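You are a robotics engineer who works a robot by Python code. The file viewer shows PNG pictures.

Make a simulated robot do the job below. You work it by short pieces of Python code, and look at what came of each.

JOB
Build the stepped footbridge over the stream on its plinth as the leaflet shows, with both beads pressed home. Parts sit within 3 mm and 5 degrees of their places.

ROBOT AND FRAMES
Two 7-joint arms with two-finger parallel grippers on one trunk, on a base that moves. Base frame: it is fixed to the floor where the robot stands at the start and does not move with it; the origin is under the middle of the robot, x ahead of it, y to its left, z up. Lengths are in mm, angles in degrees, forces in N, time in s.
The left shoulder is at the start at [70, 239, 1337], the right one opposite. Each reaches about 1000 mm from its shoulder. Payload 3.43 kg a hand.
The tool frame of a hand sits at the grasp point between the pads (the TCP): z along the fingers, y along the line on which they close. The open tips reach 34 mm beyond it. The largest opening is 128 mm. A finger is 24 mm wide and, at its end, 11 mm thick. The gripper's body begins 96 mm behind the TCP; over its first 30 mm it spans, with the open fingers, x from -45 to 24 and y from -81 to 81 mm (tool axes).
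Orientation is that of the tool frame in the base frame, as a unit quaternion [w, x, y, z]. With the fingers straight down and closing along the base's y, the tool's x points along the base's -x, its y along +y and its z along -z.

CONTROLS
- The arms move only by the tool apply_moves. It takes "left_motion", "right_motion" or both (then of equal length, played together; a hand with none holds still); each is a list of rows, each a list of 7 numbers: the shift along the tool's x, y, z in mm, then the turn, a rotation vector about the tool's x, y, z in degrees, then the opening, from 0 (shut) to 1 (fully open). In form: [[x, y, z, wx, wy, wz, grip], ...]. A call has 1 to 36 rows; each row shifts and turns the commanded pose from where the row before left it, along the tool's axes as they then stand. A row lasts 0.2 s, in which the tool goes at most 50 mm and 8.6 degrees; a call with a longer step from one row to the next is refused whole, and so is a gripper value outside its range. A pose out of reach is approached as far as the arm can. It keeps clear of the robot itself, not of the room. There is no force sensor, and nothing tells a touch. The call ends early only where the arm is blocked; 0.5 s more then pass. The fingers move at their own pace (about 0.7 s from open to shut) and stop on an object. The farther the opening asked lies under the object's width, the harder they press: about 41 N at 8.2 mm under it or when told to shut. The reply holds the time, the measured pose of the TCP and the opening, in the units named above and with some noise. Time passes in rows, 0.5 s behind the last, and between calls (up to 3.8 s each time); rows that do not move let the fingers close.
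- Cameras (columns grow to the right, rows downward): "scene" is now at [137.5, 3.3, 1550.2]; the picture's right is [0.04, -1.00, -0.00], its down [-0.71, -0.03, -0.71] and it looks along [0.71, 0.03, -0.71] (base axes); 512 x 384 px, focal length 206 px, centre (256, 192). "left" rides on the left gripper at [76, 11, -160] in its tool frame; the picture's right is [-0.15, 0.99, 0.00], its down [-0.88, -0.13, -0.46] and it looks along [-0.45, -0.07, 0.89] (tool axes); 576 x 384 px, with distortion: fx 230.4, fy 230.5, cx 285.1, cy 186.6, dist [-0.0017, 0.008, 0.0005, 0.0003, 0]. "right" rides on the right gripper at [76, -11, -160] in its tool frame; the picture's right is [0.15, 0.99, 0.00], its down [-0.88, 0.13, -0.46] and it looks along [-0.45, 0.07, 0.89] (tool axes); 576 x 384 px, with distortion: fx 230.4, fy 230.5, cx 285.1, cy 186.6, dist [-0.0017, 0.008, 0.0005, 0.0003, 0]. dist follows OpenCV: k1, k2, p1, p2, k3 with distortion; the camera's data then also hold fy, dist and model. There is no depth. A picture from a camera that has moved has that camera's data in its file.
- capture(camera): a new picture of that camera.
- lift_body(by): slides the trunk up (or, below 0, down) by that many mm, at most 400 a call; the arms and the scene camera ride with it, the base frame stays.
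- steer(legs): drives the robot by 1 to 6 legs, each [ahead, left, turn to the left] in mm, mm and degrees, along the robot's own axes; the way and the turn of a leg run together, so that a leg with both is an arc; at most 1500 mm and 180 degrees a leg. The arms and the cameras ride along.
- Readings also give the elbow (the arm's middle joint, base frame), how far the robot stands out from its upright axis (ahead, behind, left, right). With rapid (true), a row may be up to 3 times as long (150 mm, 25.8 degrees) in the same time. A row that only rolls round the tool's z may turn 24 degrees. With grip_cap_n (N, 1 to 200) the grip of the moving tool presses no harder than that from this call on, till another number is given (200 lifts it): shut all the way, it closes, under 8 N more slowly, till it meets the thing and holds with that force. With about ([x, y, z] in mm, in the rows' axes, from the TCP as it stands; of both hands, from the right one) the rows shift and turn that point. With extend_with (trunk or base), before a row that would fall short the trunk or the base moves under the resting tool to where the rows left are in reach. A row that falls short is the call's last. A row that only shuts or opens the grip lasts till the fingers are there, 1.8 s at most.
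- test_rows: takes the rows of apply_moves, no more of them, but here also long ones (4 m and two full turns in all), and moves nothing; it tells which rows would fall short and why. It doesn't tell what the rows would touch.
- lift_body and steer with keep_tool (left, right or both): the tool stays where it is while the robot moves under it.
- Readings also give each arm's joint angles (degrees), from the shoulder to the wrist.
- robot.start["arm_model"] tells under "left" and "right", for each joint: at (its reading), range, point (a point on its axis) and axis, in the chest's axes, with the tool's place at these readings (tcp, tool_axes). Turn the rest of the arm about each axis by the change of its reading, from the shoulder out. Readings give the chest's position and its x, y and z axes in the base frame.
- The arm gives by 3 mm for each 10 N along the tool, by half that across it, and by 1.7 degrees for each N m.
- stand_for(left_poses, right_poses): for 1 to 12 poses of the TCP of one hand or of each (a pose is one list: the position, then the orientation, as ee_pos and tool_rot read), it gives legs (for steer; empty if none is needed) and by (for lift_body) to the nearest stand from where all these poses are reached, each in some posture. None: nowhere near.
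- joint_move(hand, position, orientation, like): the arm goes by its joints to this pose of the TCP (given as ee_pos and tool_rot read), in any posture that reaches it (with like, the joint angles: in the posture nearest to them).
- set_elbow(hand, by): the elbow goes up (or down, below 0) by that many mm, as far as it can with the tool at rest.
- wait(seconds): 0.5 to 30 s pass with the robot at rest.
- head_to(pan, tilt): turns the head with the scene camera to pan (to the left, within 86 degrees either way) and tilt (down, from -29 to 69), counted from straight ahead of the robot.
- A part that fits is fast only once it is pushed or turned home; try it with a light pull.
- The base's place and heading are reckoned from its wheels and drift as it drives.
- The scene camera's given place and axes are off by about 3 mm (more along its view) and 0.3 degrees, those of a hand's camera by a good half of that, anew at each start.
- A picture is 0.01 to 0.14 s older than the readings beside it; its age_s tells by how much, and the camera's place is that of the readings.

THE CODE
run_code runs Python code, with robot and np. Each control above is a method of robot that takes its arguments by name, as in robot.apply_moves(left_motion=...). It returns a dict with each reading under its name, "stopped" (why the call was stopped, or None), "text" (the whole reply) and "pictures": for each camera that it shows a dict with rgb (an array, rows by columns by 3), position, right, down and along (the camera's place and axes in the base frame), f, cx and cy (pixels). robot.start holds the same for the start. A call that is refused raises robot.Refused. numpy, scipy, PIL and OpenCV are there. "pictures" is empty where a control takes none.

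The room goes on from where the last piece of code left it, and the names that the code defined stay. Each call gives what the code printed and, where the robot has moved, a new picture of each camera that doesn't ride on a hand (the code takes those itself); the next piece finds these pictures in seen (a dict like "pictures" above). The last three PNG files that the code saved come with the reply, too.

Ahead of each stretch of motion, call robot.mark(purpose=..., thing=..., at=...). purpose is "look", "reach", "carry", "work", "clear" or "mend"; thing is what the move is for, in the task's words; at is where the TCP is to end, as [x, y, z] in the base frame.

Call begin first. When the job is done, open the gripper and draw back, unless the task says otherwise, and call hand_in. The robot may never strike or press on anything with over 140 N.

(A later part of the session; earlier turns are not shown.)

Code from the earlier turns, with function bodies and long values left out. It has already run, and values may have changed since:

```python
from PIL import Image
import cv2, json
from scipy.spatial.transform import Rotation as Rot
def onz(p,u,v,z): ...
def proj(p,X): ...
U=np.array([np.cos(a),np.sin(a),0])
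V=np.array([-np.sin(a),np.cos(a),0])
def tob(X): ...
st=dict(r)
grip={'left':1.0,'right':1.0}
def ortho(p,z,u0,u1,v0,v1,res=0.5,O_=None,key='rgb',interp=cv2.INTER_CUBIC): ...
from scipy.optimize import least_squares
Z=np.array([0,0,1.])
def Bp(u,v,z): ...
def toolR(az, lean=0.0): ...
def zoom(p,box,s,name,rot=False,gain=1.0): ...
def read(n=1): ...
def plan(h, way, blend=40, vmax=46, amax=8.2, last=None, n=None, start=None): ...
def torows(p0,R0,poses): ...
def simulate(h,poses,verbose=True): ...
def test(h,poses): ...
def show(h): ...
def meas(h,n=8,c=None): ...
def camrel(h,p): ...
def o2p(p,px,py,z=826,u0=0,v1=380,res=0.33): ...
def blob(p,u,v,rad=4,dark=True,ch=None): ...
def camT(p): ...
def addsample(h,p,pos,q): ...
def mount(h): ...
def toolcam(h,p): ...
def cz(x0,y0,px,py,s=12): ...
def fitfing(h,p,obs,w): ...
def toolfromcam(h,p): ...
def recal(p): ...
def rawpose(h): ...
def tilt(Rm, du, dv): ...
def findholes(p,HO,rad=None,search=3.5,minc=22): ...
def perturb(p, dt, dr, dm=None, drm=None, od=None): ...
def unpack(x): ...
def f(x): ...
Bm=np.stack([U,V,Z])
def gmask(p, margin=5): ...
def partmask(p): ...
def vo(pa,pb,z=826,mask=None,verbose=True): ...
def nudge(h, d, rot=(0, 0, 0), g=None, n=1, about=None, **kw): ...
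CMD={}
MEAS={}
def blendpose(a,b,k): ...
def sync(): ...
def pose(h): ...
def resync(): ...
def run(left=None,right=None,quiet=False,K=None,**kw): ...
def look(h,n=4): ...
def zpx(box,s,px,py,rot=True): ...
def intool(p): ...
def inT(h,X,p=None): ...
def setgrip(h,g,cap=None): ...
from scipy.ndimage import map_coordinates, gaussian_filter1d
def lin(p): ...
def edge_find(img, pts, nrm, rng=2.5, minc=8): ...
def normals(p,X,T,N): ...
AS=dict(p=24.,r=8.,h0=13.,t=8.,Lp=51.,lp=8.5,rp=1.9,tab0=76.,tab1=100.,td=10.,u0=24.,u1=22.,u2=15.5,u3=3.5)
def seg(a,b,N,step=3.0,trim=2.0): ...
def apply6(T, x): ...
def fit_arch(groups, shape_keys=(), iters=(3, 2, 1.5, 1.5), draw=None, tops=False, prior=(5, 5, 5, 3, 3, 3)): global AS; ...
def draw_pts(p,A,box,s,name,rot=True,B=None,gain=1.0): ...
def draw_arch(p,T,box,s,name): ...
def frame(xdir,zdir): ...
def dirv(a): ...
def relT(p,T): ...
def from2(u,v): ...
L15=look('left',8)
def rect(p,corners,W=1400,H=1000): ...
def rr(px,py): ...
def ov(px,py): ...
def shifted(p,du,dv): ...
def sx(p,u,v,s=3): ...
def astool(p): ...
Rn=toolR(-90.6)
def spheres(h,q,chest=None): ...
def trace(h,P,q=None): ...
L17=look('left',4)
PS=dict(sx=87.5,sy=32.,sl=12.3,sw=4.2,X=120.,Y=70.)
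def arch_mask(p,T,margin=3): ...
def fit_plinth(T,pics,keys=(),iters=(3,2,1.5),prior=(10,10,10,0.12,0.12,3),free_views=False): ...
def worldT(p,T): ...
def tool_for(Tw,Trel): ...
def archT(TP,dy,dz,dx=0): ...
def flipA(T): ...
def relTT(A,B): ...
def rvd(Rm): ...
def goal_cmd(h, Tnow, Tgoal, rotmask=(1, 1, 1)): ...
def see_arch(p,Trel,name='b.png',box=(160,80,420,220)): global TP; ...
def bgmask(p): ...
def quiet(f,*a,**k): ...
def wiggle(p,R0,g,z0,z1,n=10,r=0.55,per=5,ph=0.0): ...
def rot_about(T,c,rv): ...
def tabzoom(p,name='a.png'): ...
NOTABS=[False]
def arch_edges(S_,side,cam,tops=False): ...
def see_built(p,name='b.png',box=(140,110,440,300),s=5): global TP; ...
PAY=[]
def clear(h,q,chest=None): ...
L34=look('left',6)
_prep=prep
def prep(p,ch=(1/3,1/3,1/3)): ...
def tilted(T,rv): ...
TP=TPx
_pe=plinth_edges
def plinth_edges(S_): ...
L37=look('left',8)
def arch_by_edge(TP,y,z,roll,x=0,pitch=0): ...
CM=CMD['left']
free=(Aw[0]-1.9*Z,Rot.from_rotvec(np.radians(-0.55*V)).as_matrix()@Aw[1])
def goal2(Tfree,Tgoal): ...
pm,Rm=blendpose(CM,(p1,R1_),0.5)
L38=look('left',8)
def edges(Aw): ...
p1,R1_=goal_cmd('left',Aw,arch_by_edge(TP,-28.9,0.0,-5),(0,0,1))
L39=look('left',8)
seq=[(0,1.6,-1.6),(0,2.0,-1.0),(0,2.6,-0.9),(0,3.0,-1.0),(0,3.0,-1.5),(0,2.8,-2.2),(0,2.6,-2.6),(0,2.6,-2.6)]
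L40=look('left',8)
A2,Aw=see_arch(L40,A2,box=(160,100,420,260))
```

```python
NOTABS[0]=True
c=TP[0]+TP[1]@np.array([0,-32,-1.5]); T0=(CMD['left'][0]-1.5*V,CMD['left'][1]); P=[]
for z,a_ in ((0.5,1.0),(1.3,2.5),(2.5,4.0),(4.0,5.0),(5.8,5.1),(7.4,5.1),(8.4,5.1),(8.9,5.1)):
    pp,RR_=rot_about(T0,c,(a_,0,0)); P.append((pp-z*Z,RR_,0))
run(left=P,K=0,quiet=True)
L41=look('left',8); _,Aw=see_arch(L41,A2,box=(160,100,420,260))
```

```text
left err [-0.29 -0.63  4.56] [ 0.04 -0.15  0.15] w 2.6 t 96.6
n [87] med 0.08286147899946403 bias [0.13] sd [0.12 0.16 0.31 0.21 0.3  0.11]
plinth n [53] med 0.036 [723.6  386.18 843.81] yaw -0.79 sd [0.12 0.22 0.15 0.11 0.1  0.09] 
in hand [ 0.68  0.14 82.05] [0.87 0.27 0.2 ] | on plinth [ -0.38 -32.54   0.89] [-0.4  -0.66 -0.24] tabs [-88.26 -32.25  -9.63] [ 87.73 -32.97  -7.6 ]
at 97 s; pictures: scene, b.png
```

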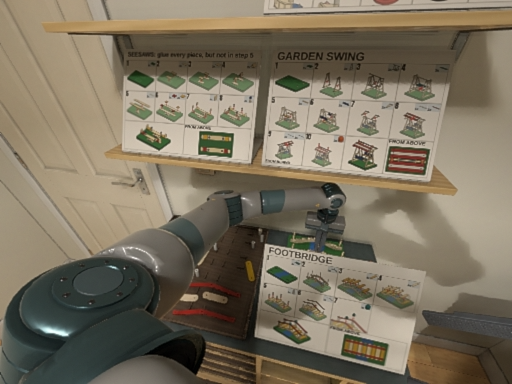

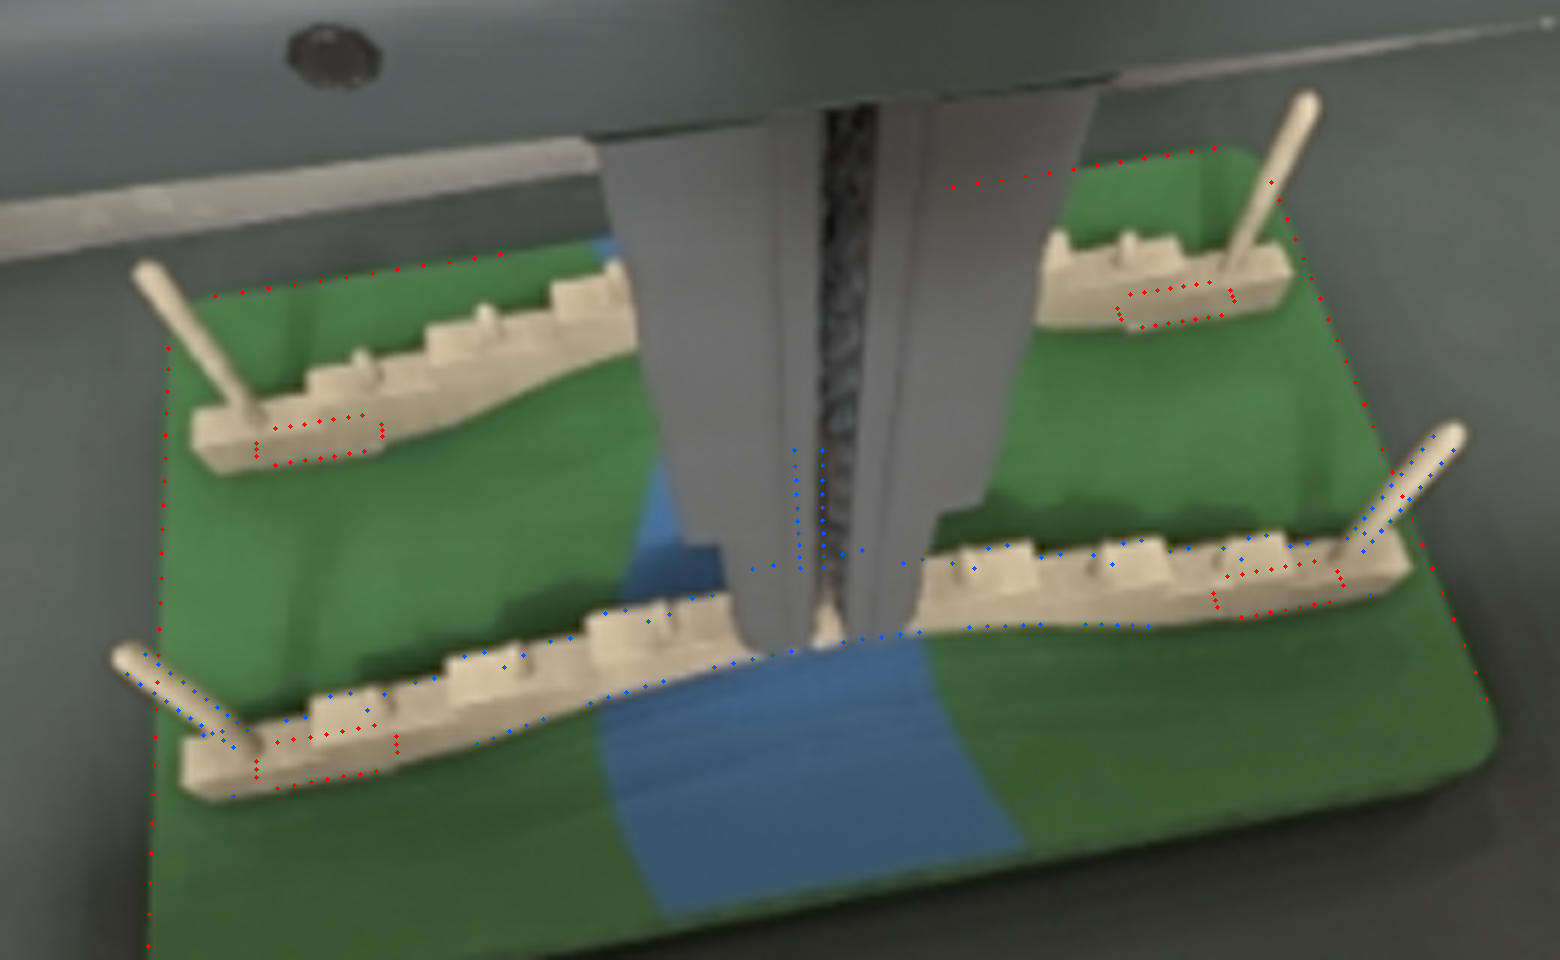

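```python
placed=[32,-32]; PAY[:]=[]
robot.mark(purpose="clear",thing="second arch",at=list(Bp(700,387,945)))
p0,R0=CMD['left']; grip['left']=22/128
PL=[(p0+1.5*Z,R0,22/128)]+plan('left',[(p0+10*Z+8*V,R0,None),(Bp(722,384,938),Rn,None),(Bp(700,387,945),Rn,None)],blend=8,last=12)
run(left=PL,K=0.6)
L42=look('left',8); see_built(L42,box=(120,90,420,280))
Image.fromarray(np.concatenate([ortho(L17,829.5,400,540,170,330,0.2),ortho(L34,829.5,400,540,170,330,0.2)],1)).save('a.png')
```

```text
left err [0.87 0.31 0.94] [-0.07 -0.09 -0.19] w 21.6 t 98.0
left tcp [700.5 387.2 945.6] tips [700.6 387.2 911.6] w 21.6 q [  62.   34.  -65.   78. -114.   93. -112.] elbow [ 399.  235. 1181.] {'shelf': (24, 'elbow'), 'leaf': (92, 'cam'), 'wall': (65, 'wrist'), 'glue': (127, 'body'), 'bench': (176, 'body')}
plinth n [49] med 0.031 [722.69 387.17 842.72] yaw -0.87 sd [0.11 0.2  0.18 0.11 0.11 0.08] 
n [72] med 0.06810218017577355 bias [0.11] sd [0.11 0.21 0.35 0.26 0.27 0.12]
arch 32 [ 0.19 31.09  0.91] [0.12 0.26 0.16]
n [125] med 0.07288744839817454 bias [0.24] sd [0.17 0.13 0.45 0.16 0.16 0.03]
arch -32 [ -0.01 -32.23   0.11] [ 0.47 -0.32 -0.03]
at 98 s; pictures: scene, b.png, a.png
```

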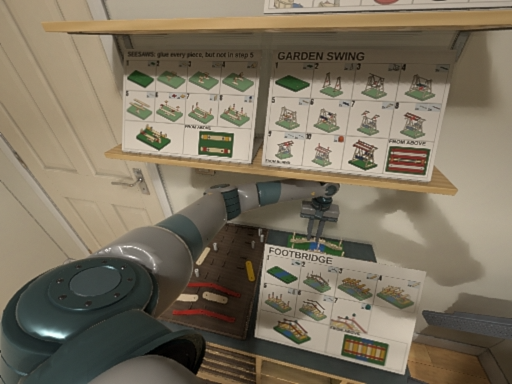

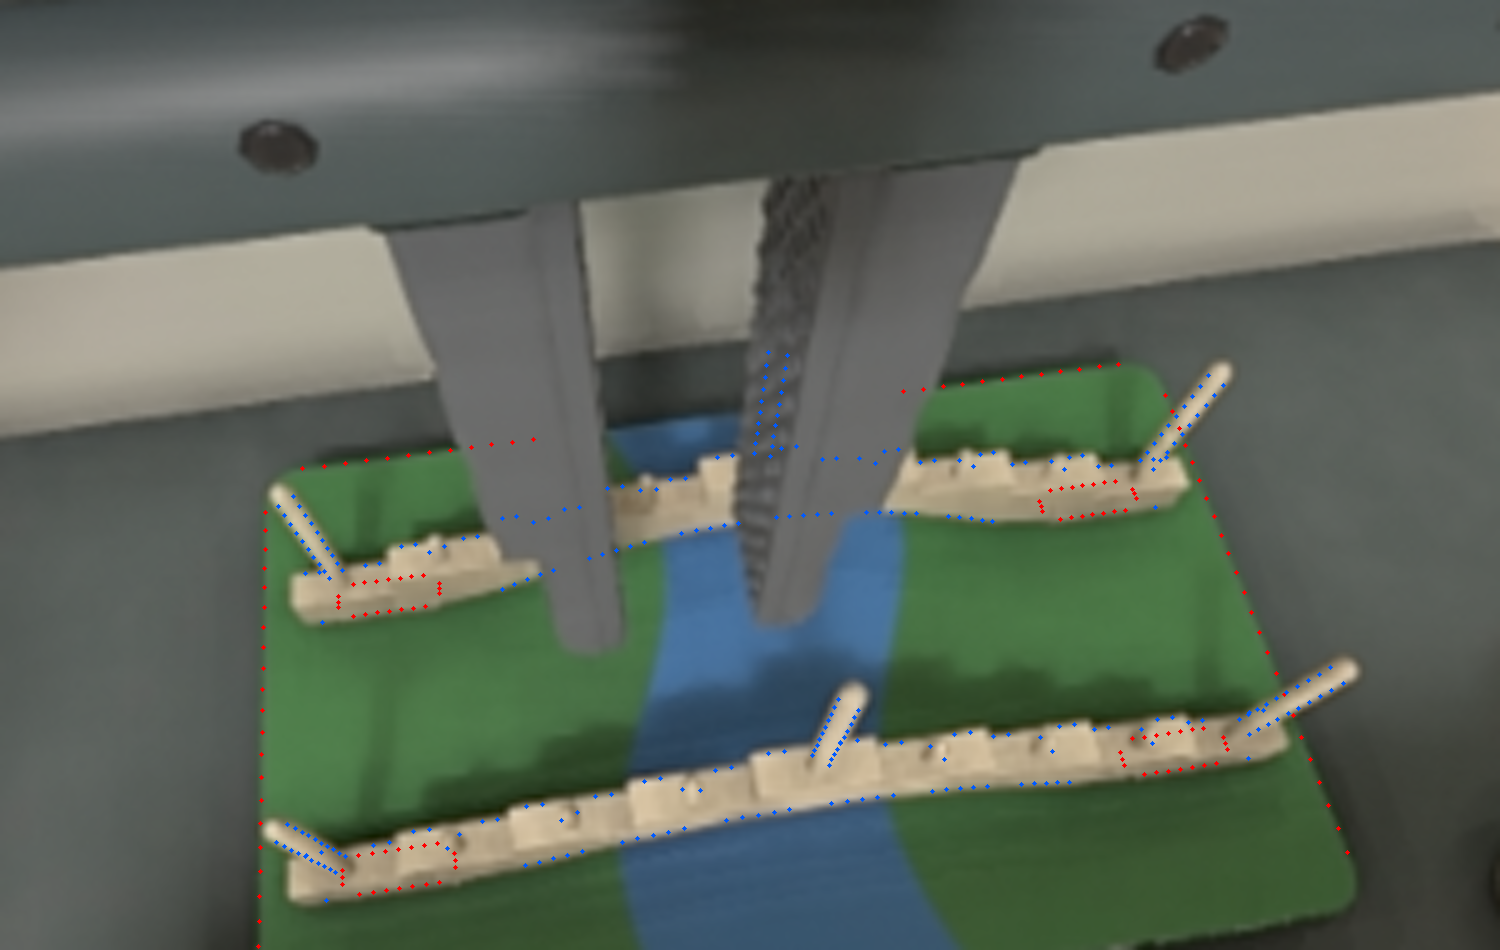

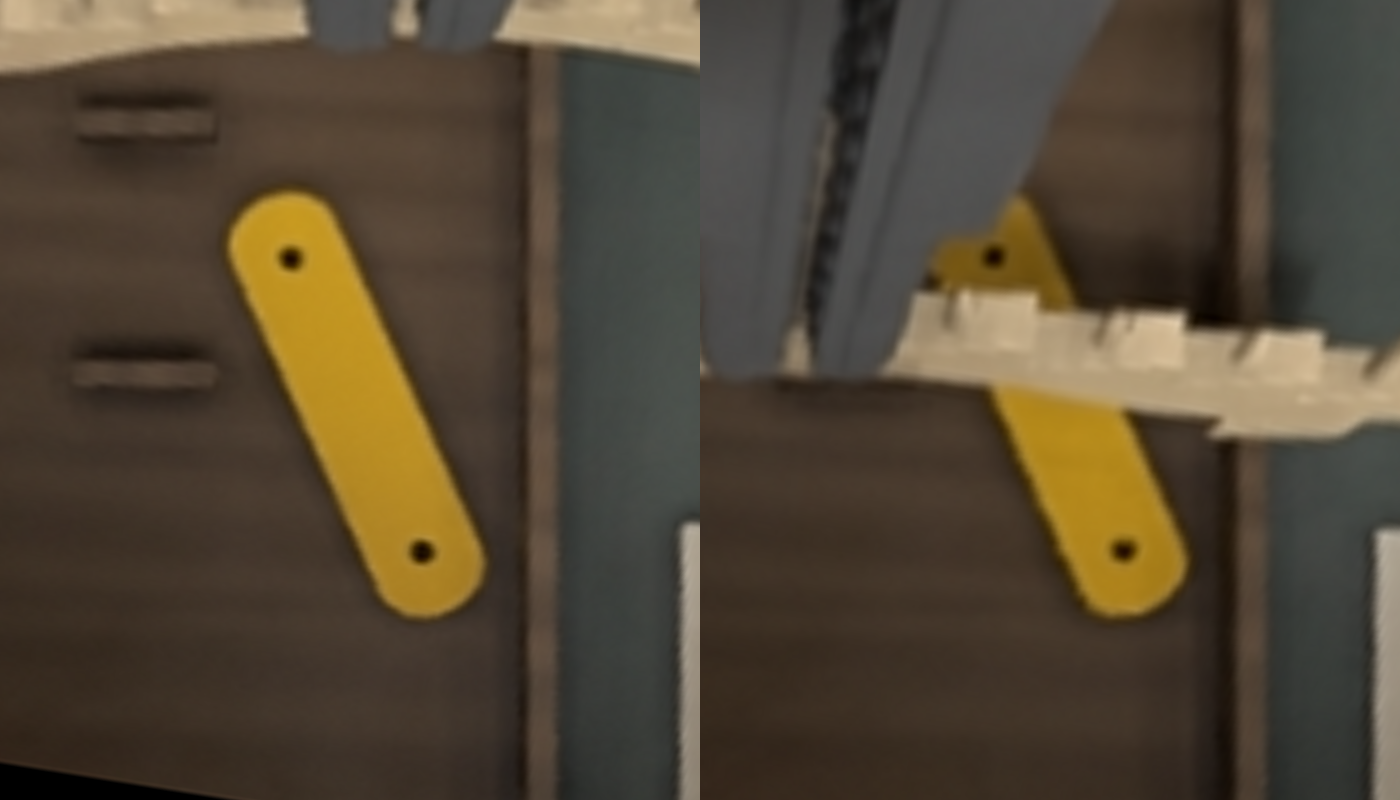

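```python
KS=dict(hl=46.,w=11.5,t=3.,rh=2.3)
def plank_edges(S_,cam):
    # frame: origin at the centre of the top face, x along the plank
    hl,w,t,rh=S_['hl'],S_['w'],S_['t'],S_['rh']; E=[]
    def add(P,N,kind=0):
        P=np.array(P,float);N=np.array(N,float); vis=(cam-P)@N>0
        if kind==0 and vis: P=P+np.array([0,0,-t]); kind=1
        if kind==2 and not vis: kind=2
        elif kind==2: kind=3
        E.append((P,np.array([-N[1],N[0],0]),N,kind))
    for s in(-1,1):
        for x in np.linspace(-32,32,17): add((x,s*w,0),(0,s,0))
        for a in np.radians(np.linspace(-75,75,11)): add((s*(hl-w+w*np.cos(a)),w*np.sin(a),0),(s*np.cos(a),np.sin(a),0))
        for a in np.radians(np.arange(0,360,36)): add((s*32+rh*np.cos(a),rh*np.sin(a),0),(-np.cos(a),-np.sin(a),0),2)
    return [np.array([e[i] for e in E]) for i in range(4)]
def fit_model(edges,S_,T,pics,keys=(),iters=(3,2,1.5),prior=(5,5,5,1,1,5),ch=(0.6,0.4,0),sig={0:.2,1:.35,2:.25,3:.4},bias=0.12,margin=2,T0=None,verbose=True,minc=6):
    T0=T if T0 is None else T0
    for rng in iters:
        data=[]
        for p in pics:
            o,Ra=T; cam=Ra.T@(p['position']-o); X,Tg,N,kd=edges(S_,cam); a,n=normals(p,X@Ra.T+o,Tg@Ra.T,N@Ra.T)
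            m=gmask(p,margin)
            if 'pmask' in p: m=m&p['pmask']
            ins=(a[:,0]>4)&(a[:,0]<571)&(a[:,1]>4)&(a[:,1]<379); ins&=m[np.clip(a[:,1].astype(int),0,383),np.clip(a[:,0].astype(int),0,575)]>0
            off,b,ok=edge_find(_prep(p,ch),a,n,rng,minc=minc); ok&=ins&(kd>=0)
            data.append((p,cam,ok,(a+off[:,None]*n)[ok],n[ok],np.array([sig[k] for k in kd[ok]])))
        def f(x):
            S2=dict(S_)
            for i,k in enumerate(keys): S2[k]+=x[6+i]
            o,Ra=apply6(T,x[:6]); e=[]
            for p,cam,ok,tg,n,sg in data:
                X=edges(S2,cam)[0][ok] if keys else cache[id(p)][ok]
                e.append((((proj(p,X@Ra.T+o)-tg)*n).sum(1)+bias)/sg)
            d=relTT(T0,(o,Ra))
            e+=[np.concatenate([d[0],rvd(d[1])])/np.array(prior),x[6:]/3]
            return np.concatenate(e)
        cache={id(d[0]):edges(S_,d[1])[0] for d in data}
        s=least_squares(f,np.zeros(6+len(keys)),loss='soft_l1',max_nfev=20)
        T=apply6(T,s.x[:6])
        for i,k in enumerate(keys): S_[k]+=s.x[6+i]
    sd=np.sqrt(np.diag(np.linalg.inv(s.jac.T@s.jac)))
    if verbose:
        with np.printoptions(precision=2): print('fit n',[int(d[2].sum()) for d in data],'med',round(np.median(np.abs(s.fun)),2),'sd',sd)
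    return T
def descr(T):
    x=Bm@T[1][:,0]; y=Bm@T[1][:,1]
    with np.printoptions(precision=2): return f"{tob(T[0])} dir {np.degrees(np.arctan2(x[1],x[0])):.2f} pitch {np.degrees(np.arcsin(x[2])):.2f} roll {np.degrees(np.arcsin(y[2])):.2f}"
def mpts(edges,S_,T,p):
    o,Ra=T; X,_,_,kd=edges(S_,Ra.T@(p['position']-o)); return proj(p,X[kd>=0]@Ra.T+o)
def autobox(A,m=25):
    lo=np.maximum(A.min(0)-m,0).astype(int); hi=np.minimum(A.max(0)+m,[576,384]).astype(int); return (lo[0],lo[1],hi[0],hi[1])
def drawm(edges,S_,T,p,name='a.png',m=25,B=None,gain=1.3,size=1100):
    A=mpts(edges,S_,T,p); bx=autobox(A if B is None else np.vstack([A,B]),m); draw_pts(p,A,bx,max(2,int(size/max(bx[2]-bx[0],bx[3]-bx[1]))),name,gain=gain,B=B)
Y5=(Bp(471.3,249.1,829.5),frame(dirv(-65.9),Z))
Y5=fit_model(plank_edges,KS,Y5,[L17],('hl','w','rh'),prior=(3,3,3,.1,.1,3)); print(descr(Y5),KS)
for nm,T_ in (('Y2',(Bp(48.7,336.8,829.5),frame(dirv(86.7),Z))),('Y1',(Bp(136.5,297.1,829.5),frame(dirv(10.4),Z))),('C3',(Bp(261.3,277.4,829.5),frame(dirv(83.3),Z))),('C2',(Bp(270,99.3,829.5),frame(dirv(9.1),Z)))):
    K2=dict(KS); T_=fit_model(plank_edges,K2,T_,[L15],('t',),prior=(3,3,3,.1,.1,3)); print(nm,descr(T_),round(K2['t'],2))
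def side_grasp(T,lean,dx=0.0,lift=0.0,t=3.0):
    # tool x along the plank's x; the fingers' lowest corner at the plank's underside + lift; the patch centred at dx
    o,Ra=T; l=np.radians(lean); z=-Ra[:,2]*np.cos(l)+Ra[:,0]*np.sin(l); x=Ra[:,0]*np.cos(l)+Ra[:,2]*np.sin(l); Rt=np.stack([x,np.cross(z,x),z],1)
    Ln=min(24,t/max(np.tan(l),1e-3))
    corner=o+Ra[:,0]*(dx-Ln*0.45)+Ra[:,2]*(-t+lift)
    return corner+12*x-34*z,Rt
pg,Rg=side_grasp(Y5,6,dx=3)
robot.mark(purpose="reach",thing="first yellow plank",at=list(pg))
PL=plan('left',[(Bp(590,385,945),Rn,None),(Bp(500,300,925),Rg,None),(pg+24*Z,Rg,32/128)],blend=25,last=8); simulate('left',PL)
```

```text
fit n [76] med 0.2 sd [0.08 0.08 0.93 0.1  0.1  0.1  0.17 0.06 0.08]
[471.23 248.99 830.58] dir -65.92 pitch -0.00 roll 0.01 {'hl': np.float64(45.068429262086234), 'w': np.float64(11.004412320986372), 't': 3.0, 'rh': np.float64(2.217581717506034)}
fit n [47] med 0.18 sd [0.98 1.93 1.83 0.1  0.1  0.28 0.22]
Y2 [ 48.45 336.64 829.34] dir 86.89 pitch 0.01 roll -0.00 0.24
fit n [76] med 0.47 sd [0.67 0.74 1.01 0.1  0.1  0.2  0.34]
Y1 [137.57 296.25 831.12] dir 10.61 pitch 0.00 roll 0.02 1.35
fit n [76] med 0.25 sd [0.48 0.43 0.94 0.1  0.1  0.15 0.43]
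C3 [261.69 276.94 830.52] dir 83.32 pitch 0.00 roll 0.00 0.68
fit n [76] med 0.25 sd [0.29 0.05 0.72 0.1  0.1  0.1  1.26]
C2 [270.56  99.27 831.21] dir 9.18 pitch 0.00 roll -0.00 0.91
left 10 rows; end q [  38.   67.  -60.  112. -109.   79.  -84.] elbow [ 153.  144. 1198.] {'shelf': (25, 'elbow', 0), 'leaf': (13, 'cam', 7), 'wall': (65, 'wrist', 0), 'glue': (142, 'body', 0), 'bench': (113, 'body', 9)}
at 98 s; pictures: none, as the robot has not moved
```

```python
KS.update(hl=45.,w=11.,rh=2.25)
def plank_edges(S_,cam):
    hl,w,t,rh=S_['hl'],S_['w'],S_['t'],S_['rh']; E=[]
    def add(P,N,kind=0):
        P=np.array(P,float);N=np.array(N,float); d=cam-P; vis=d@N/np.linalg.norm(d)>0.06
        if vis: kind+=1
        E.append((P,np.array([-N[1],N[0],0]),N,kind))
    for s in(-1,1):
        for x in np.linspace(-32,32,17): add((x,s*w,0),(0,s,0))
        for a in np.radians(np.linspace(-75,75,11)): add((s*(hl-w+w*np.cos(a)),w*np.sin(a),0),(s*np.cos(a),np.sin(a),0))
        for a in np.radians(np.arange(0,360,36)): add((s*32+rh*np.cos(a),rh*np.sin(a),0),(-np.cos(a),-np.sin(a),0),2)
    return [np.array([e[i] for e in E]) for i in range(4)]
a=np.concatenate([ortho(L17,830,60,280,370,480,0.16),ortho(L15,830,10,230,270,380,0.16)],0); Image.fromarray((255*(a/255.)**0.7).astype(np.uint8)).save('a.png')
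print(tob(L17['position']),tob(L15['position']))
for nm,pp,T_ in(('Y2',L15,(Bp(48.5,336.7,830.3),frame(dirv(86.9),Z))),('Y1',L15,(Bp(137.5,296.3,830.3),frame(dirv(10.6),Z)))):
    T_=fit_model(plank_edges,KS,T_,[pp],(),prior=(3,3,1,.1,.1,3),sig={0:.2,1:2,2:.25,3:1}); print(descr(T_))
    o,Ra=T_; cam=Ra.T@(pp['position']-o); s=np.sign(cam[1]); ds=np.arange(-3,8,0.5); img=_prep(pp,(.6,.4,0))
    for sd_ in (s,-s):
        prof=[]
        for d in ds:
            uv=proj(pp,np.array([[x,sd_*(11+d),0] for x in np.linspace(-28,28,40)])@Ra.T+o); prof.append(map_coordinates(img,[uv[:,1],uv[:,0]],order=3,prefilter=False).mean())
        print(np.round(prof).astype(int))
    print('obliquity',abs(cam[1])/cam[2])
```

```text
[ 460.4  227.8 1110.8] [ 380.2  105.7 1164.3]
fit n [47] med 0.1 sd [0.52 0.99 0.93 0.1  0.1  0.32]
[ 49.36 336.15 830.2 ] dir 86.76 pitch 0.00 roll 0.00
[148 147 146 143 138 128 116 102  89  80  73  68  64  61  57  54  52  51
  51  52  53  54]
[152 152 150 146 138 126 111  94  79  68  60  57  55  56  56  57  57  57
  57  57  56  56]
obliquity 1.0276778267440363
fit n [76] med 0.25 sd [0.64 0.7  0.96 0.1  0.1  0.21]
[138.44 295.69 832.11] dir 10.49 pitch -0.02 roll 0.01
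[140 140 139 137 133 127 119 110 100  90  80  71  62  56  51  49  49  50
  51  53  54  56]
[137 136 134 130 122 111  98  84  71  61  54  50  48  48  49  50  51  52
  52  53  53  54]
obliquity 0.6944717351552132
at 98 s; pictures: a.png
```

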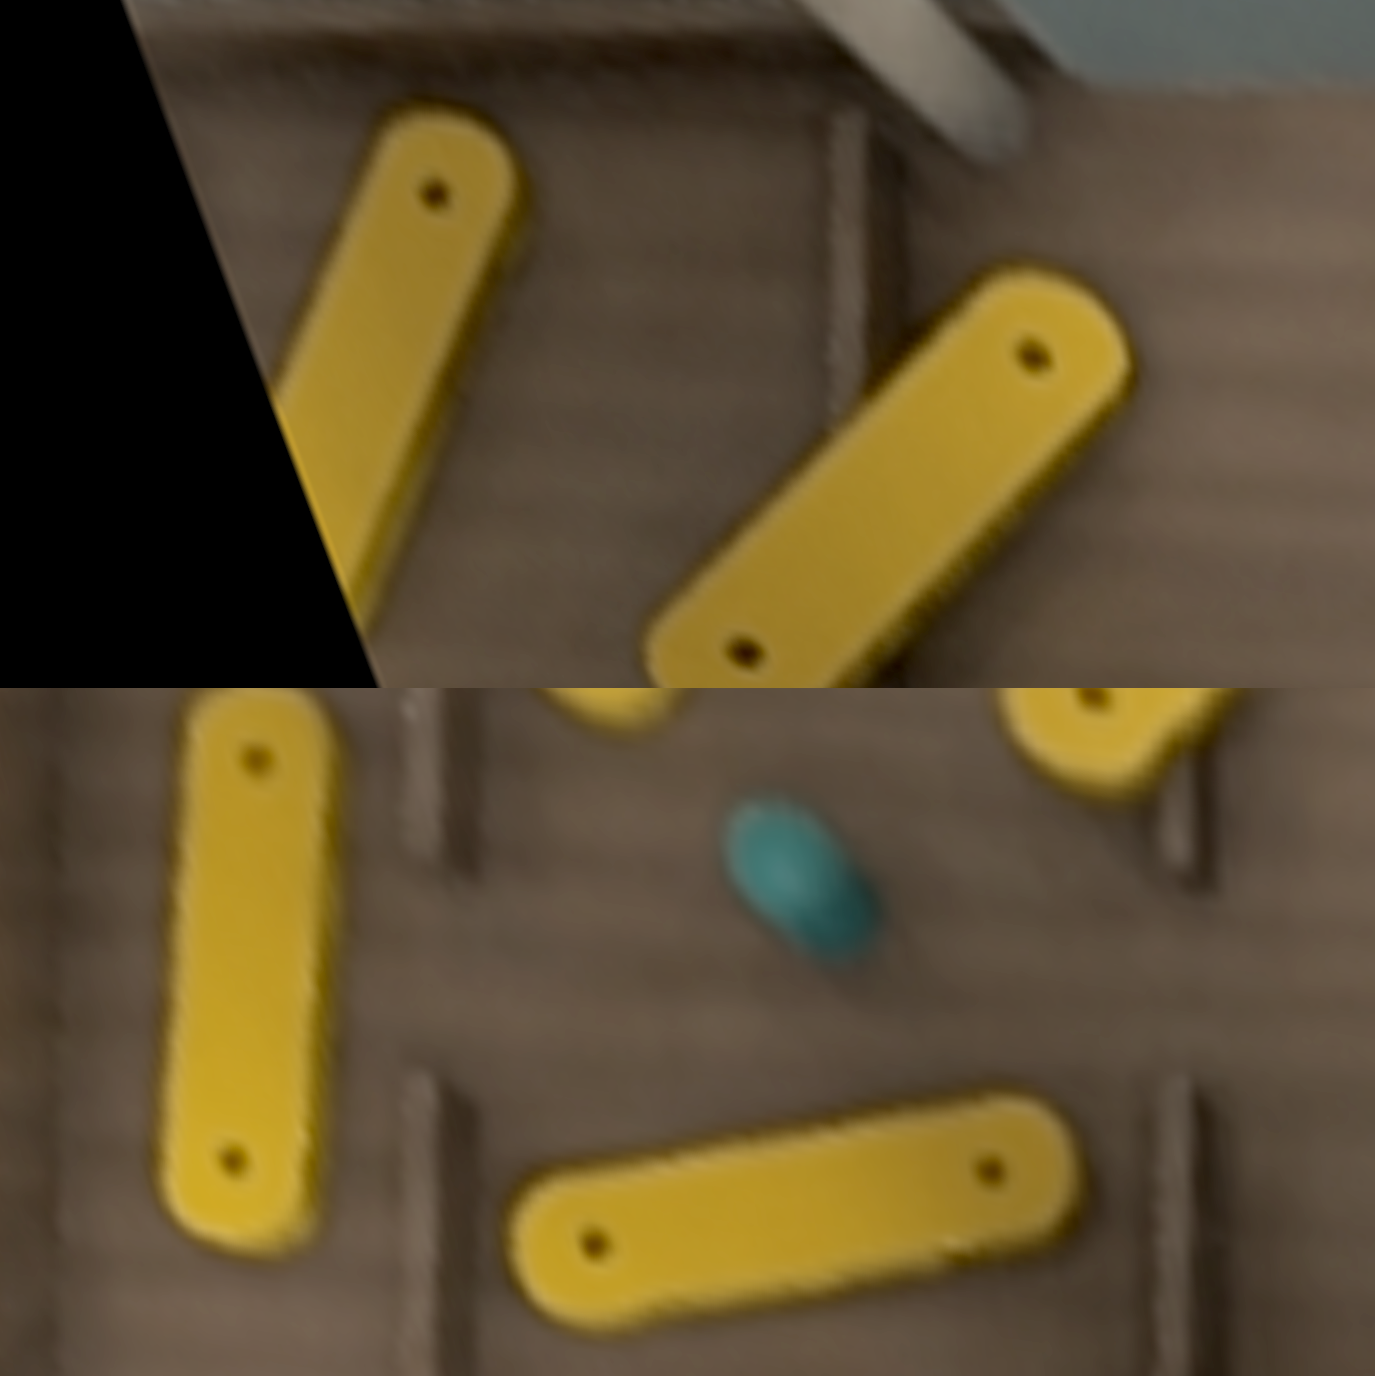

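```python
Y5=(Y5[0]+(830.2-Y5[0][2])*Z,Y5[1]); pg,Rg=side_grasp(Y5,6,dx=3)
PL=plan('left',[(Bp(590,385,945),Rn,None),(Bp(478,335,925),toolR(-78,4),None),(pg+40*Z+22*V-8*U,Rg,None),(pg+16*Z,Rg,31/128)],blend=22,last=8); q,w=simulate('left',PL)
if min(v[0] for v in w.values())>14:
    run(left=PL)
    L43=look('left',6); T=fit_model(plank_edges,KS,Y5,[L43],(),prior=(3,3,3,.15,.15,3),sig={0:.2,1:.6,2:.25,3:.5}); print(descr(T)); drawm(plank_edges,KS,T,L43,m=50)
```

```text
left 11 rows; end q [  38.   66.  -61.  112. -109.   78.  -84.] elbow [ 155.  145. 1195.] {'shelf': (25, 'elbow', 0), 'leaf': (19, 'cam', 10), 'wall': (65, 'wrist', 0), 'glue': (141, 'body', 0), 'bench': (104, 'body', 10)}
left err [ 0.09 -0.33 -0.65] [ 0.1   0.09 -0.1 ] w 30.4 t 101.8
left tcp [471.5 248.3 877.9] tips [472.9 245.1 844.1] w 30.4 q [  37.   66.  -60.  112. -110.   79.  -84.] elbow [ 155.  143. 1191.] {'shelf': (78, 'fore'), 'leaf': (19, 'cam'), 'wall': (170, 'body'), 'glue': (332, 'body'), 'bench': (101, 'body')}
fit n [76] med 0.29 sd [0.12 0.04 0.35 0.15 0.15 0.08]
[471.37 249.88 831.16] dir -65.97 pitch 0.00 roll 0.01
at 102 s; pictures: scene, a.png
```

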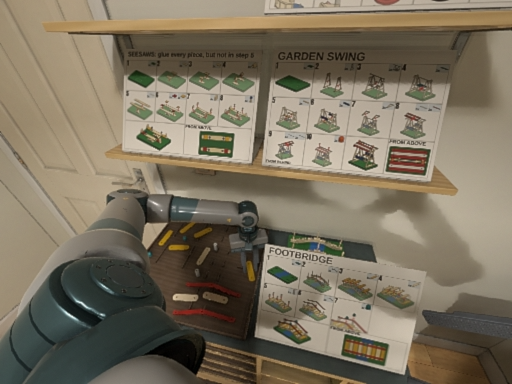

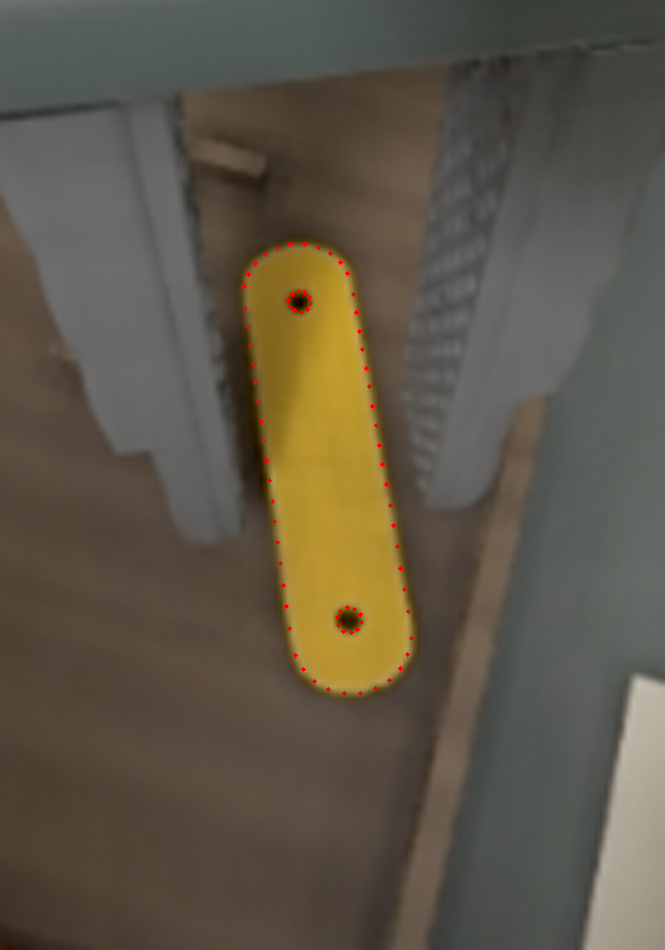

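```python
def to_cmd(h,pg,Rg,p):
    # a goal given in the frame of picture p -> command
    c0,R0=p['cmd']; dR=Rg@p['Rt'].T; tip=pg+34*Rg[:,2]; tip0=p['tcp']+34*p['Rt'][:,2]
    Rc=dR@R0; return c0+34*R0[:,2]+(tip-tip0)-34*Rc[:,2],Rc
SG={0:.2,1:.6,2:.25,3:.5}
def see_plank(p,T,prior=(3,3,3,.15,.15,3),name='a.png',**k):
    T=fit_model(plank_edges,KS,T,[p],(),prior=prior,sig=SG,margin=1,**k); r=relT(p,T)
    low=min((T[1].T@(p['tcp']+p['Rt']@np.array([x,y,34])-T[0]))[2] for x in(-12,12) for y in(-1,1))
    with np.printoptions(precision=2): print(descr(T),'| in tool',r[0],'tip below top',round(-low,2))
    if name: drawm(plank_edges,KS,T,p,name,m=40,size=800)
    return T
Y5=T; pg,Rg=side_grasp(Y5,6,dx=3,lift=-0.4); p1,R1_=to_cmd('left',pg,Rg,L43)
run(left=[(p1+z*Z,R1_,30/128) for z in(8,3,0.8,0)],K=0,quiet=True)
L44=look('left',6); T=see_plank(L44,Y5)
```

```text
left err [-1.22 -1.23 -0.85] [ 0.15  0.13 -0.15] w 30.4 t 102.9
fit n [76] med 0.32 sd [0.11 0.04 0.31 0.15 0.15 0.07]
[471.03 248.94 830.22] dir -65.99 pitch -0.01 roll 0.01 | in tool [-3.62 -0.92 31.81] tip below top 3.03
at 103 s; pictures: scene, a.png
```

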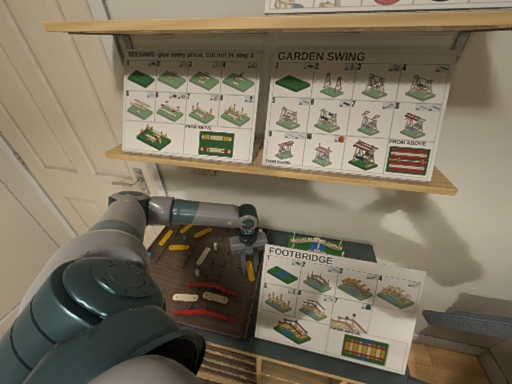

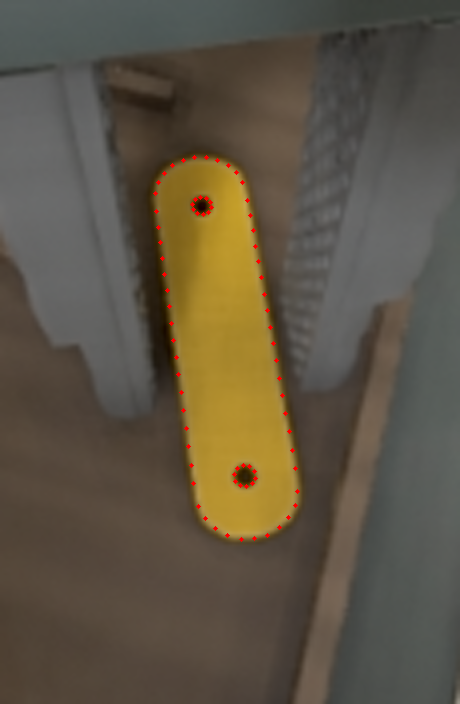

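```python
p0,R0=CMD['left']
run(left=[(p0-1.5*Z-0.5*R0[:,1],R0,30/128)]*2,K=0,quiet=True)
L45=look('left',6); T=see_plank(L45,T); _=vo(L44,L45,829)
```

```text
left err [-0.41 -0.06 -0.56] [ 0.15  0.12 -0.11] w 30.4 t 103.5
fit n [76] med 0.34 sd [0.11 0.04 0.31 0.15 0.15 0.08]
[471.45 250.19 830.37] dir -65.95 pitch -0.02 roll 0.01 | in tool [-3.72 -0.1  30.44] tip below top 4.39
vo n 24 med res 0.04417494866149241 tip moved [ 0.88  0.09 -1.26] turned [ 0.15  0.11 -0.01]
at 104 s; pictures: scene, a.png
```

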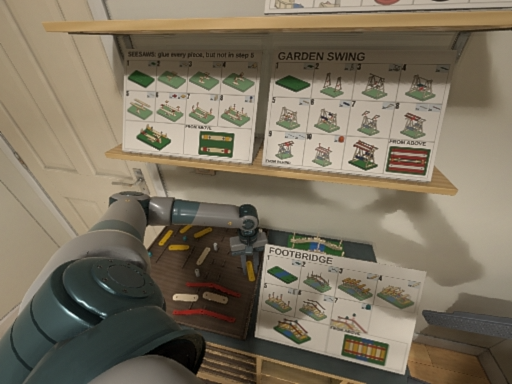

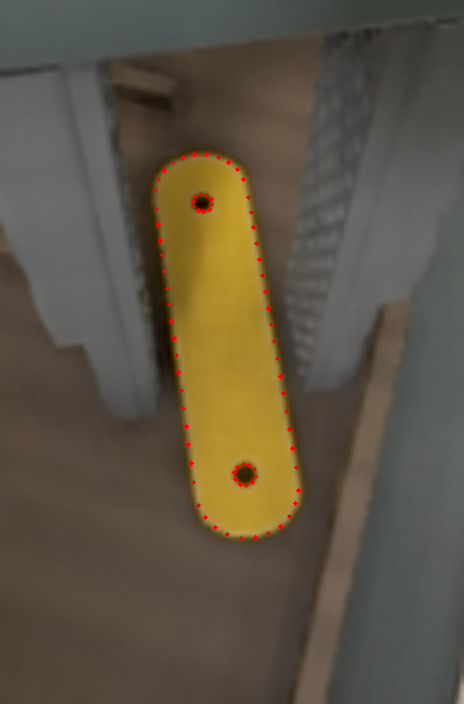

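```python
p0,R0=CMD['left']
run(left=[(p0-1.5*Z,R0,30/128)]*2,K=0,quiet=True)
L46=look('left',6); T=see_plank(L46,T); _=vo(L45,L46,829)
```

```text
left err [-0.26  0.06  0.76] [ 0.16  0.13 -0.06] w 30.5 t 104.0
fit n [76] med 0.41 sd [0.11 0.04 0.32 0.15 0.15 0.08]
[471.2  250.05 830.71] dir -65.86 pitch -0.02 roll 0.01 | in tool [-3.58  0.37 29.93] tip below top 4.91
vo n 23 med res 0.045419577428290836 tip moved [ 0.36  0.24 -0.6 ] turned [ 0.01 -0.02  0.01]
at 104 s; pictures: scene, a.png
```

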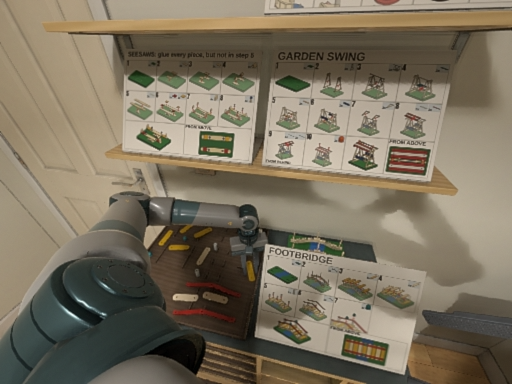

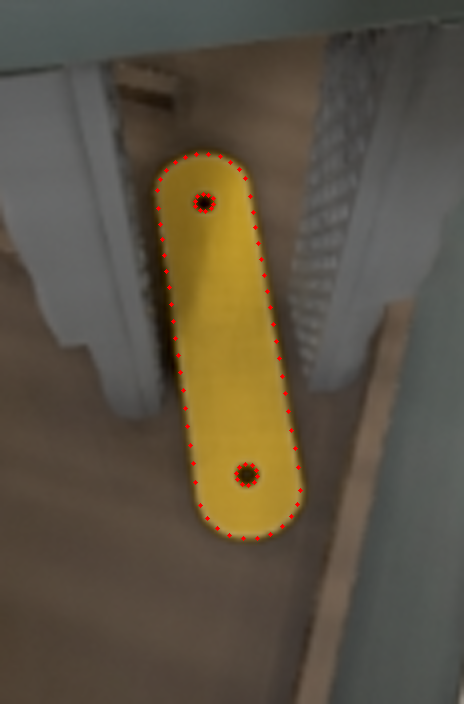

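```python
TF=4.9
p0,R0=CMD['left']; p1=p0+1.1*Z
run(left=[(p1,R0,28/128),(p1,R0,0.1)],K=0,quiet=True,grip_cap_n=25)
if 19<st['left_width']<23:
    robot.mark(purpose="carry",thing="first yellow plank, onto the left end posts",at=list(Bp(628,388,892)))
    run(left=plan('left',[(p1+25*Z+3*V,R0,None),(Bp(478,300,925),R0,None)],blend=15,last=20))
L47=look('left',6); K1=relT(L46,T); T=see_plank(L47,worldT(L47,K1),prior=(3,1,3,.5,1.5,1)); print(rvd(relT(L47,T)[1]@K1[1].T)); K1=relT(L47,T)
```

```text
left err [-0.77 -0.02 -0.28] [ 0.1   0.06 -0.06] w 20.8 t 104.9
left err [-0.31  1.32  0.35] [ 0.04  0.07 -0.19] w 20.8 t 106.3
left tcp [477.8 300.8 925.2] tips [479.3 297.5 891.4] w 20.8 q [  44.   64.  -57.  106. -105.   85.  -90.] elbow [ 172.  164. 1200.] {'shelf': (36, 'fore'), 'leaf': (39, 'cam'), 'wall': (116, 'body'), 'glue': (330, 'body'), 'bench': (149, 'body')}
fit n [45] med 0.6 sd [0.15 0.08 0.68 0.52 0.67 0.11]
[477.38 301.38 895.67] dir -66.08 pitch 0.36 roll 0.13 | in tool [-3.28  0.24 29.5 ] tip below top 5.34
[0.1 0.2 0.1]
at 106 s; pictures: scene, a.png
```

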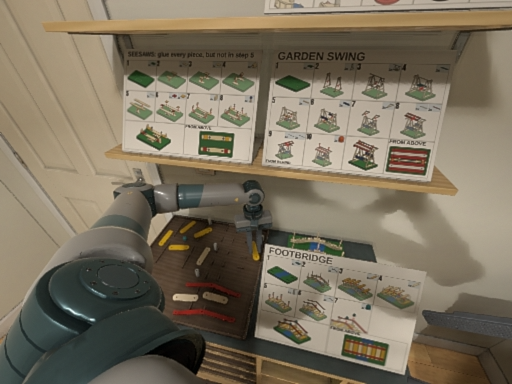

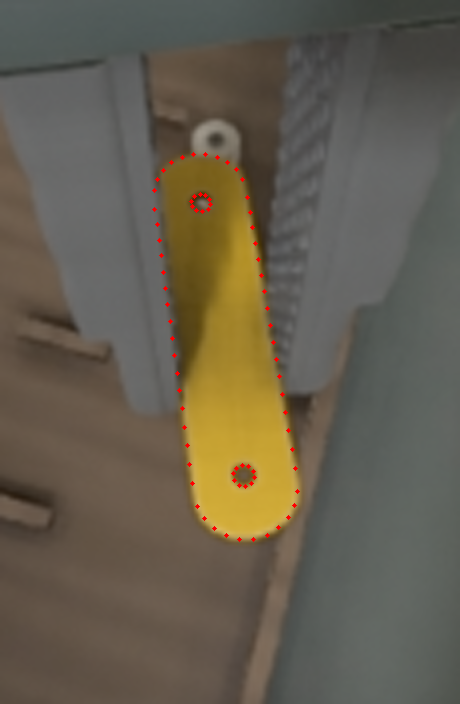

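```python
AY={1:31.7,-1:-32.25}
PLANKS=[]; SLEEVES=[]; RAILS=[]; BEADS=[]
def stepz(k): return 12+(4-abs(k))*8
def hullmask(m,p,T,pts):
    cv2.fillConvexPoly(m,cv2.convexHull(np.round(np.clip(proj(p,np.array(pts,float)@T[1].T+T[0]),-3000,3000)).astype(np.int32)),0)
def plankT(TP,k,dz=0,dy=0,dx=0): return TP[0]+TP[1]@np.array([24*k+dx,(AY[1]+AY[-1])/2+dy,stepz(k)+3+dz]),TP[1]@frame(np.array([0,1.,0]),Z)
PLK=[[s*(34+11*np.cos(a)),11*np.sin(a),z] for s in(-1,1) for a in np.radians(np.linspace(-90,90,7)) for z in(0,-3)]
def cylpts(r,z0,z1,c=(0,0)): return [[c[0]+r*np.cos(a),c[1]+r*np.sin(a),z] for a in np.linspace(0,6.28,12,endpoint=False) for z in(z0,z1)]
def parts_mask(p,TP,held=None,margin=3):
    m=np.full((384,576),255,np.uint8)
    for k in PLANKS: hullmask(m,p,plankT(TP,k),PLK)
    for k,s in SLEEVES: hullmask(m,p,TP,cylpts(6,stepz(k)+3,stepz(k)+42,(24*k,AY[s])))
    for s in RAILS:
        for sg in(-1,1): hullmask(m,p,TP,[[sg*x,AY[s]+y,z] for x,z in((0,87),(0,83),(107,55),(107,51)) for y in(-7,7)])
    for s in BEADS: hullmask(m,p,TP,cylpts(9,86,106,(0,AY[s])))
    if held is not None:
        for hp in held[1]: hullmask(m,p,held[0],hp)
    return cv2.erode(m,np.ones((2*margin+1,2*margin+1),np.uint8))
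def bridge_edges(cam):
    E=[]
    X,T_,N,kd=_pe(PS)
    for i in range(len(X)):
        if kd[i]==1 and (cam-X[i])@N[i]/np.linalg.norm(cam-X[i])<0.02: E.append((X[i],T_[i],N[i],0))
    def add(a,b,N,n,kind,tr):
        a=np.array(a,float);b=np.array(b,float);Tg=(b-a)/np.linalg.norm(b-a)
        for s in np.linspace(tr,1-tr,n) if n>1 else [.5]: E.append((a+(b-a)*s,Tg,np.array(N,float),kind))
    t=AS['t']/2; us=[AS['u0'],AS['u1'],AS['u2'],AS['u3']]
    for s in(-1,1):
        y0=AY[s]
        for side in(-1,1):
            y=y0+side*t; visible=(cam[1]-y)*side>0
            if not visible or abs(cam[1]-y)<3:
                for k in range(-4,5):
                    z=stepz(k); x=24*k
                    add((x-11,y,z),(x-4,y,z),(0,side,0),2,1,0.25); add((x+4,y,z),(x+11,y,z),(0,side,0),2,1,0.25)
            else:
                for sg in(-1,1):
                    for i in range(3): add((sg*i*21.5,y,us[i]),(sg*(i+1)*21.5,y,us[i+1]),(0,0,-1),4,2,0.15)
                    add((sg*78,y,0),(sg*106,y,0),(0,0,-1),5,2,0.1)
        for sg in(-1,1):
            z=12 if (cam[0]-sg*108)*sg<0 else 0
            add((sg*108,y0-t,z),(sg*108,y0+t,z),(sg,0,0),3,1,0.3)
        for k in(-4,0,4):
            c=np.array([24*k,y0,0.]); d=c-cam; m=np.array([d[1],-d[0],0]); ob=np.linalg.norm(m)/abs(cam[2]-60); m/=np.linalg.norm(m)
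            if ob>0.2:
                for sg in(-1,1): add(c+Z*(stepz(k)+25)+sg*m*AS['rp'],c+Z*(stepz(k)+47)+sg*m*AS['rp'],sg*m,5,3,0.05)
    return [np.array([e[i] for e in E]) for i in range(4)]
def fit_bridge(p,T,held=None,iters=(3,2,1.5),prior=(3,3,3,0.12,0.12,0.5),name=None,verbose=True,extra=None):
    T0=T; img={0:_prep(p,(-0.35,1.2,-0.5)),1:_prep(p,(1,0,0))}
    for rng in iters:
        o,Ra=T; cam=Ra.T@(p['position']-o); X,Tg,N,kd=bridge_edges(cam); a,n=normals(p,X@Ra.T+o,Tg@Ra.T,N@Ra.T)
        m1=gmask(p,2)&parts_mask(p,T,held); m0=m1.copy()
        for s in(-1,1): m0&=arch_mask(p,archT(T,AY[s],0),2)
        ix=(np.clip(a[:,1].astype(int),0,383),np.clip(a[:,0].astype(int),0,575))
        ok=(a[:,0]>4)&(a[:,0]<571)&(a[:,1]>4)&(a[:,1]<379)&np.where(kd==0,m0[ix]>0,m1[ix]>0)
        o0,b0,k0=edge_find(img[0],a,n,rng,minc=3); o1,b1,k1=edge_find(img[1],a,n,rng,minc=10)
        off=np.where(kd==0,o0,o1); ok&=np.where(kd==0,k0,k1)
        tg=(a+off[:,None]*n)[ok]; nn=n[ok]; Xk=X[ok]; k_=kd[ok]; sg=np.array([0.25,0.25,0.35,0.35])[k_]; bs=np.where(k_==0,0,0.12)
        def f(x):
            o,Ra=apply6(T,x); d=relTT(T0,(o,Ra)); lev=Bm@np.degrees(np.cross(Z,Ra[:,2]))
            return np.concatenate([(((proj(p,Xk@Ra.T+o)-tg)*nn).sum(1)+bs)/sg,np.concatenate([d[0],lev[:2],rvd(d[1])[2:]])/np.array(prior)])
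        s=least_squares(f,np.zeros(6),loss='soft_l1',max_nfev=20); T=apply6(T,s.x)
    sd=np.sqrt(np.diag(np.linalg.inv(s.jac.T@s.jac)))
    if verbose:
        with np.printoptions(precision=2): print('bridge n',np.bincount(k_,minlength=4),'med',round(np.median(np.abs(s.fun)),2),descr(T),'sd',sd[[0,1,2,5]])
    p['bpts']=proj(p,Xk@T[1].T+T[0])
    if name: draw_pts(p,p['bpts'],autobox(p['bpts'],12),4,name,gain=1.3)
    return T
T=fit_bridge(L42,TP,name='b.png')
for pp in (L46,L44,L43):
    T_=quiet(see_plank,pp,Y5,name=None); hs=[blob(pp,*proj(pp,T_[0]+s*32*T_[1][:,0])[0],4.2) for s in(-1,1)]
    X=[onz(*h_,T_[0][2]) for h_ in hs]; d=np.linalg.norm(X[0]-X[1]); print(round(d,2),'depth shift',round((64/d-1)*(pp['position'][2]-T_[0][2]),2),tob(np.mean(X,0))-tob(T_[0]))
```

```text
bridge n [56 62 52 50] med 0.37 [722.65 387.03 842.72] dir -0.89 pitch 0.19 roll -0.01 sd [0.05 0.05 0.1  0.03]
64.08 depth shift -0.24 [-0.1 -0.1  0. ]
64.14 depth shift -0.42 [-0.2 -0.   0. ]
64.02 depth shift -0.06 [-0.1 -0.1  0. ]
at 106 s; pictures: b.png
```

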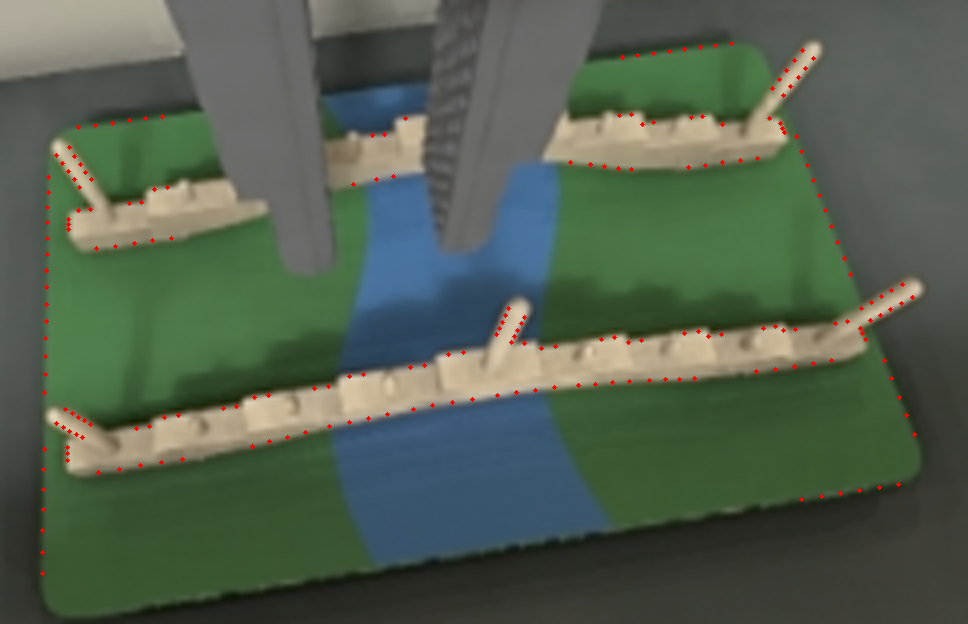

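```python
TP=(Bp(723.4,387.1,842.4),frame(dirv(-0.84),Z))
K1=(np.array([-3.5,0.2,29.9]),relT(L46,quiet(see_plank,L46,Y5,name=None))[1])
K1=(K1[0],frame(np.array([K1[1][0,0],0,K1[1][2,0]]),np.array([K1[1][0,2],0,K1[1][2,2]])))
def flipz(T): return T[0],T[1]@np.diag([-1,-1,1.])
def oriented(T,xdir): return T if T[1][:,0]@xdir>0 else flipz(T)
goal=oriented(plankT(TP,-4,dz=58,dx=-17),-V)
p1,R1_=tool_for(goal,K1); print(tob(p1),Bm@R1_[:,2])
PL=plan('left',[(Bp(525,350,938),R1_,None),(p1,R1_,None)],blend=25,last=6); simulate('left',PL)
run(left=PL+[PL[-1]])
L48=look('left',8)
def posttips(TP,k,dz=-1.0): return np.array([TP[0]+TP[1]@np.array([24*k,AY[s],stepz(k)+(50 if k%4==0 else 8)+dz]) for s in(-1,1)])
def see_place(p,Krel,k,refit=True,name='a.png'):
    global TP
    Tk=worldT(p,Krel)
    if refit:
        Tk=fit_model(plank_edges,KS,Tk,[p],(),prior=(1,0.5,0.3,.1,.3,.5),sig=SG,margin=1,ch=(0.5,0.5,-0.9),iters=(2,1.5),verbose=False,minc=4)
    TP=fit_bridge(p,TP,held=(Tk,[PLK]))
    rel=relTT(TP,Tk); hs=sorted([rel[0]+rel[1]@np.array([s*32,0,-3]) for s in(-1,1)],key=lambda a:a[1])
    top=stepz(k)+(50 if k%4==0 else 8)
    with np.printoptions(precision=2): print('in hand',relT(p,Tk)[0]-Krel[0],rvd(relT(p,Tk)[1]@Krel[1].T),'| holes off the tips',hs[0]-[24*k,AY[-1],top],hs[1]-[24*k,AY[1],top])
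    A=np.vstack([mpts(plank_edges,KS,Tk,p)]); B=np.vstack([p['bpts'],proj(p,posttips(TP,k))])
    bx=autobox(A,45); s=max(2,int(900/max(bx[2]-bx[0],bx[3]-bx[1])))
    draw_pts(p,A[np.isin(plank_edges(KS,np.array([0,0,200.]))[3],(0,1))],bx,s,name,B=B,gain=1.3)
    return Tk
Tk=see_place(L48,K1,-4)
```

```text
[610.6 388.  945.5] [-0.  -0.1 -1. ]
left 9 rows; end q [  59.   43.  -62.   81. -108.   95. -118.] elbow [ 326.  225. 1184.] {'shelf': (25, 'elbow', 8), 'leaf': (42, 'cam', 0), 'wall': (40, 'wrist', 8), 'glue': (206, 'body', 8), 'bench': (151, 'body', 0)}
left err [ 0.84 -1.49 -0.55] [0.26 0.14 0.26] w 20.8 t 108.5
left tcp [611.1 387.1 945.2] tips [611.  383.8 911.3] w 20.8 q [  58.   44.  -62.   82. -108.   94. -118.] elbow [ 321.  225. 1179.] {'shelf': (28, 'elbow'), 'leaf': (108, 'cam'), 'wall': (44, 'wrist'), 'glue': (207, 'body'), 'bench': (169, 'body')}
bridge n [50 56 58 46] med 0.41 [724.99 387.93 842.92] dir -0.82 pitch -0.06 roll 0.02 sd [0.14 0.04 0.19 0.03]
in hand [ 0.02 -0.02 -0.07] [ 0.01 -0.01 -0.02] | holes off the tips [-17.72  -2.15   6.73] [-18.    -2.1    7.01]
at 108 s; pictures: scene, a.png
```

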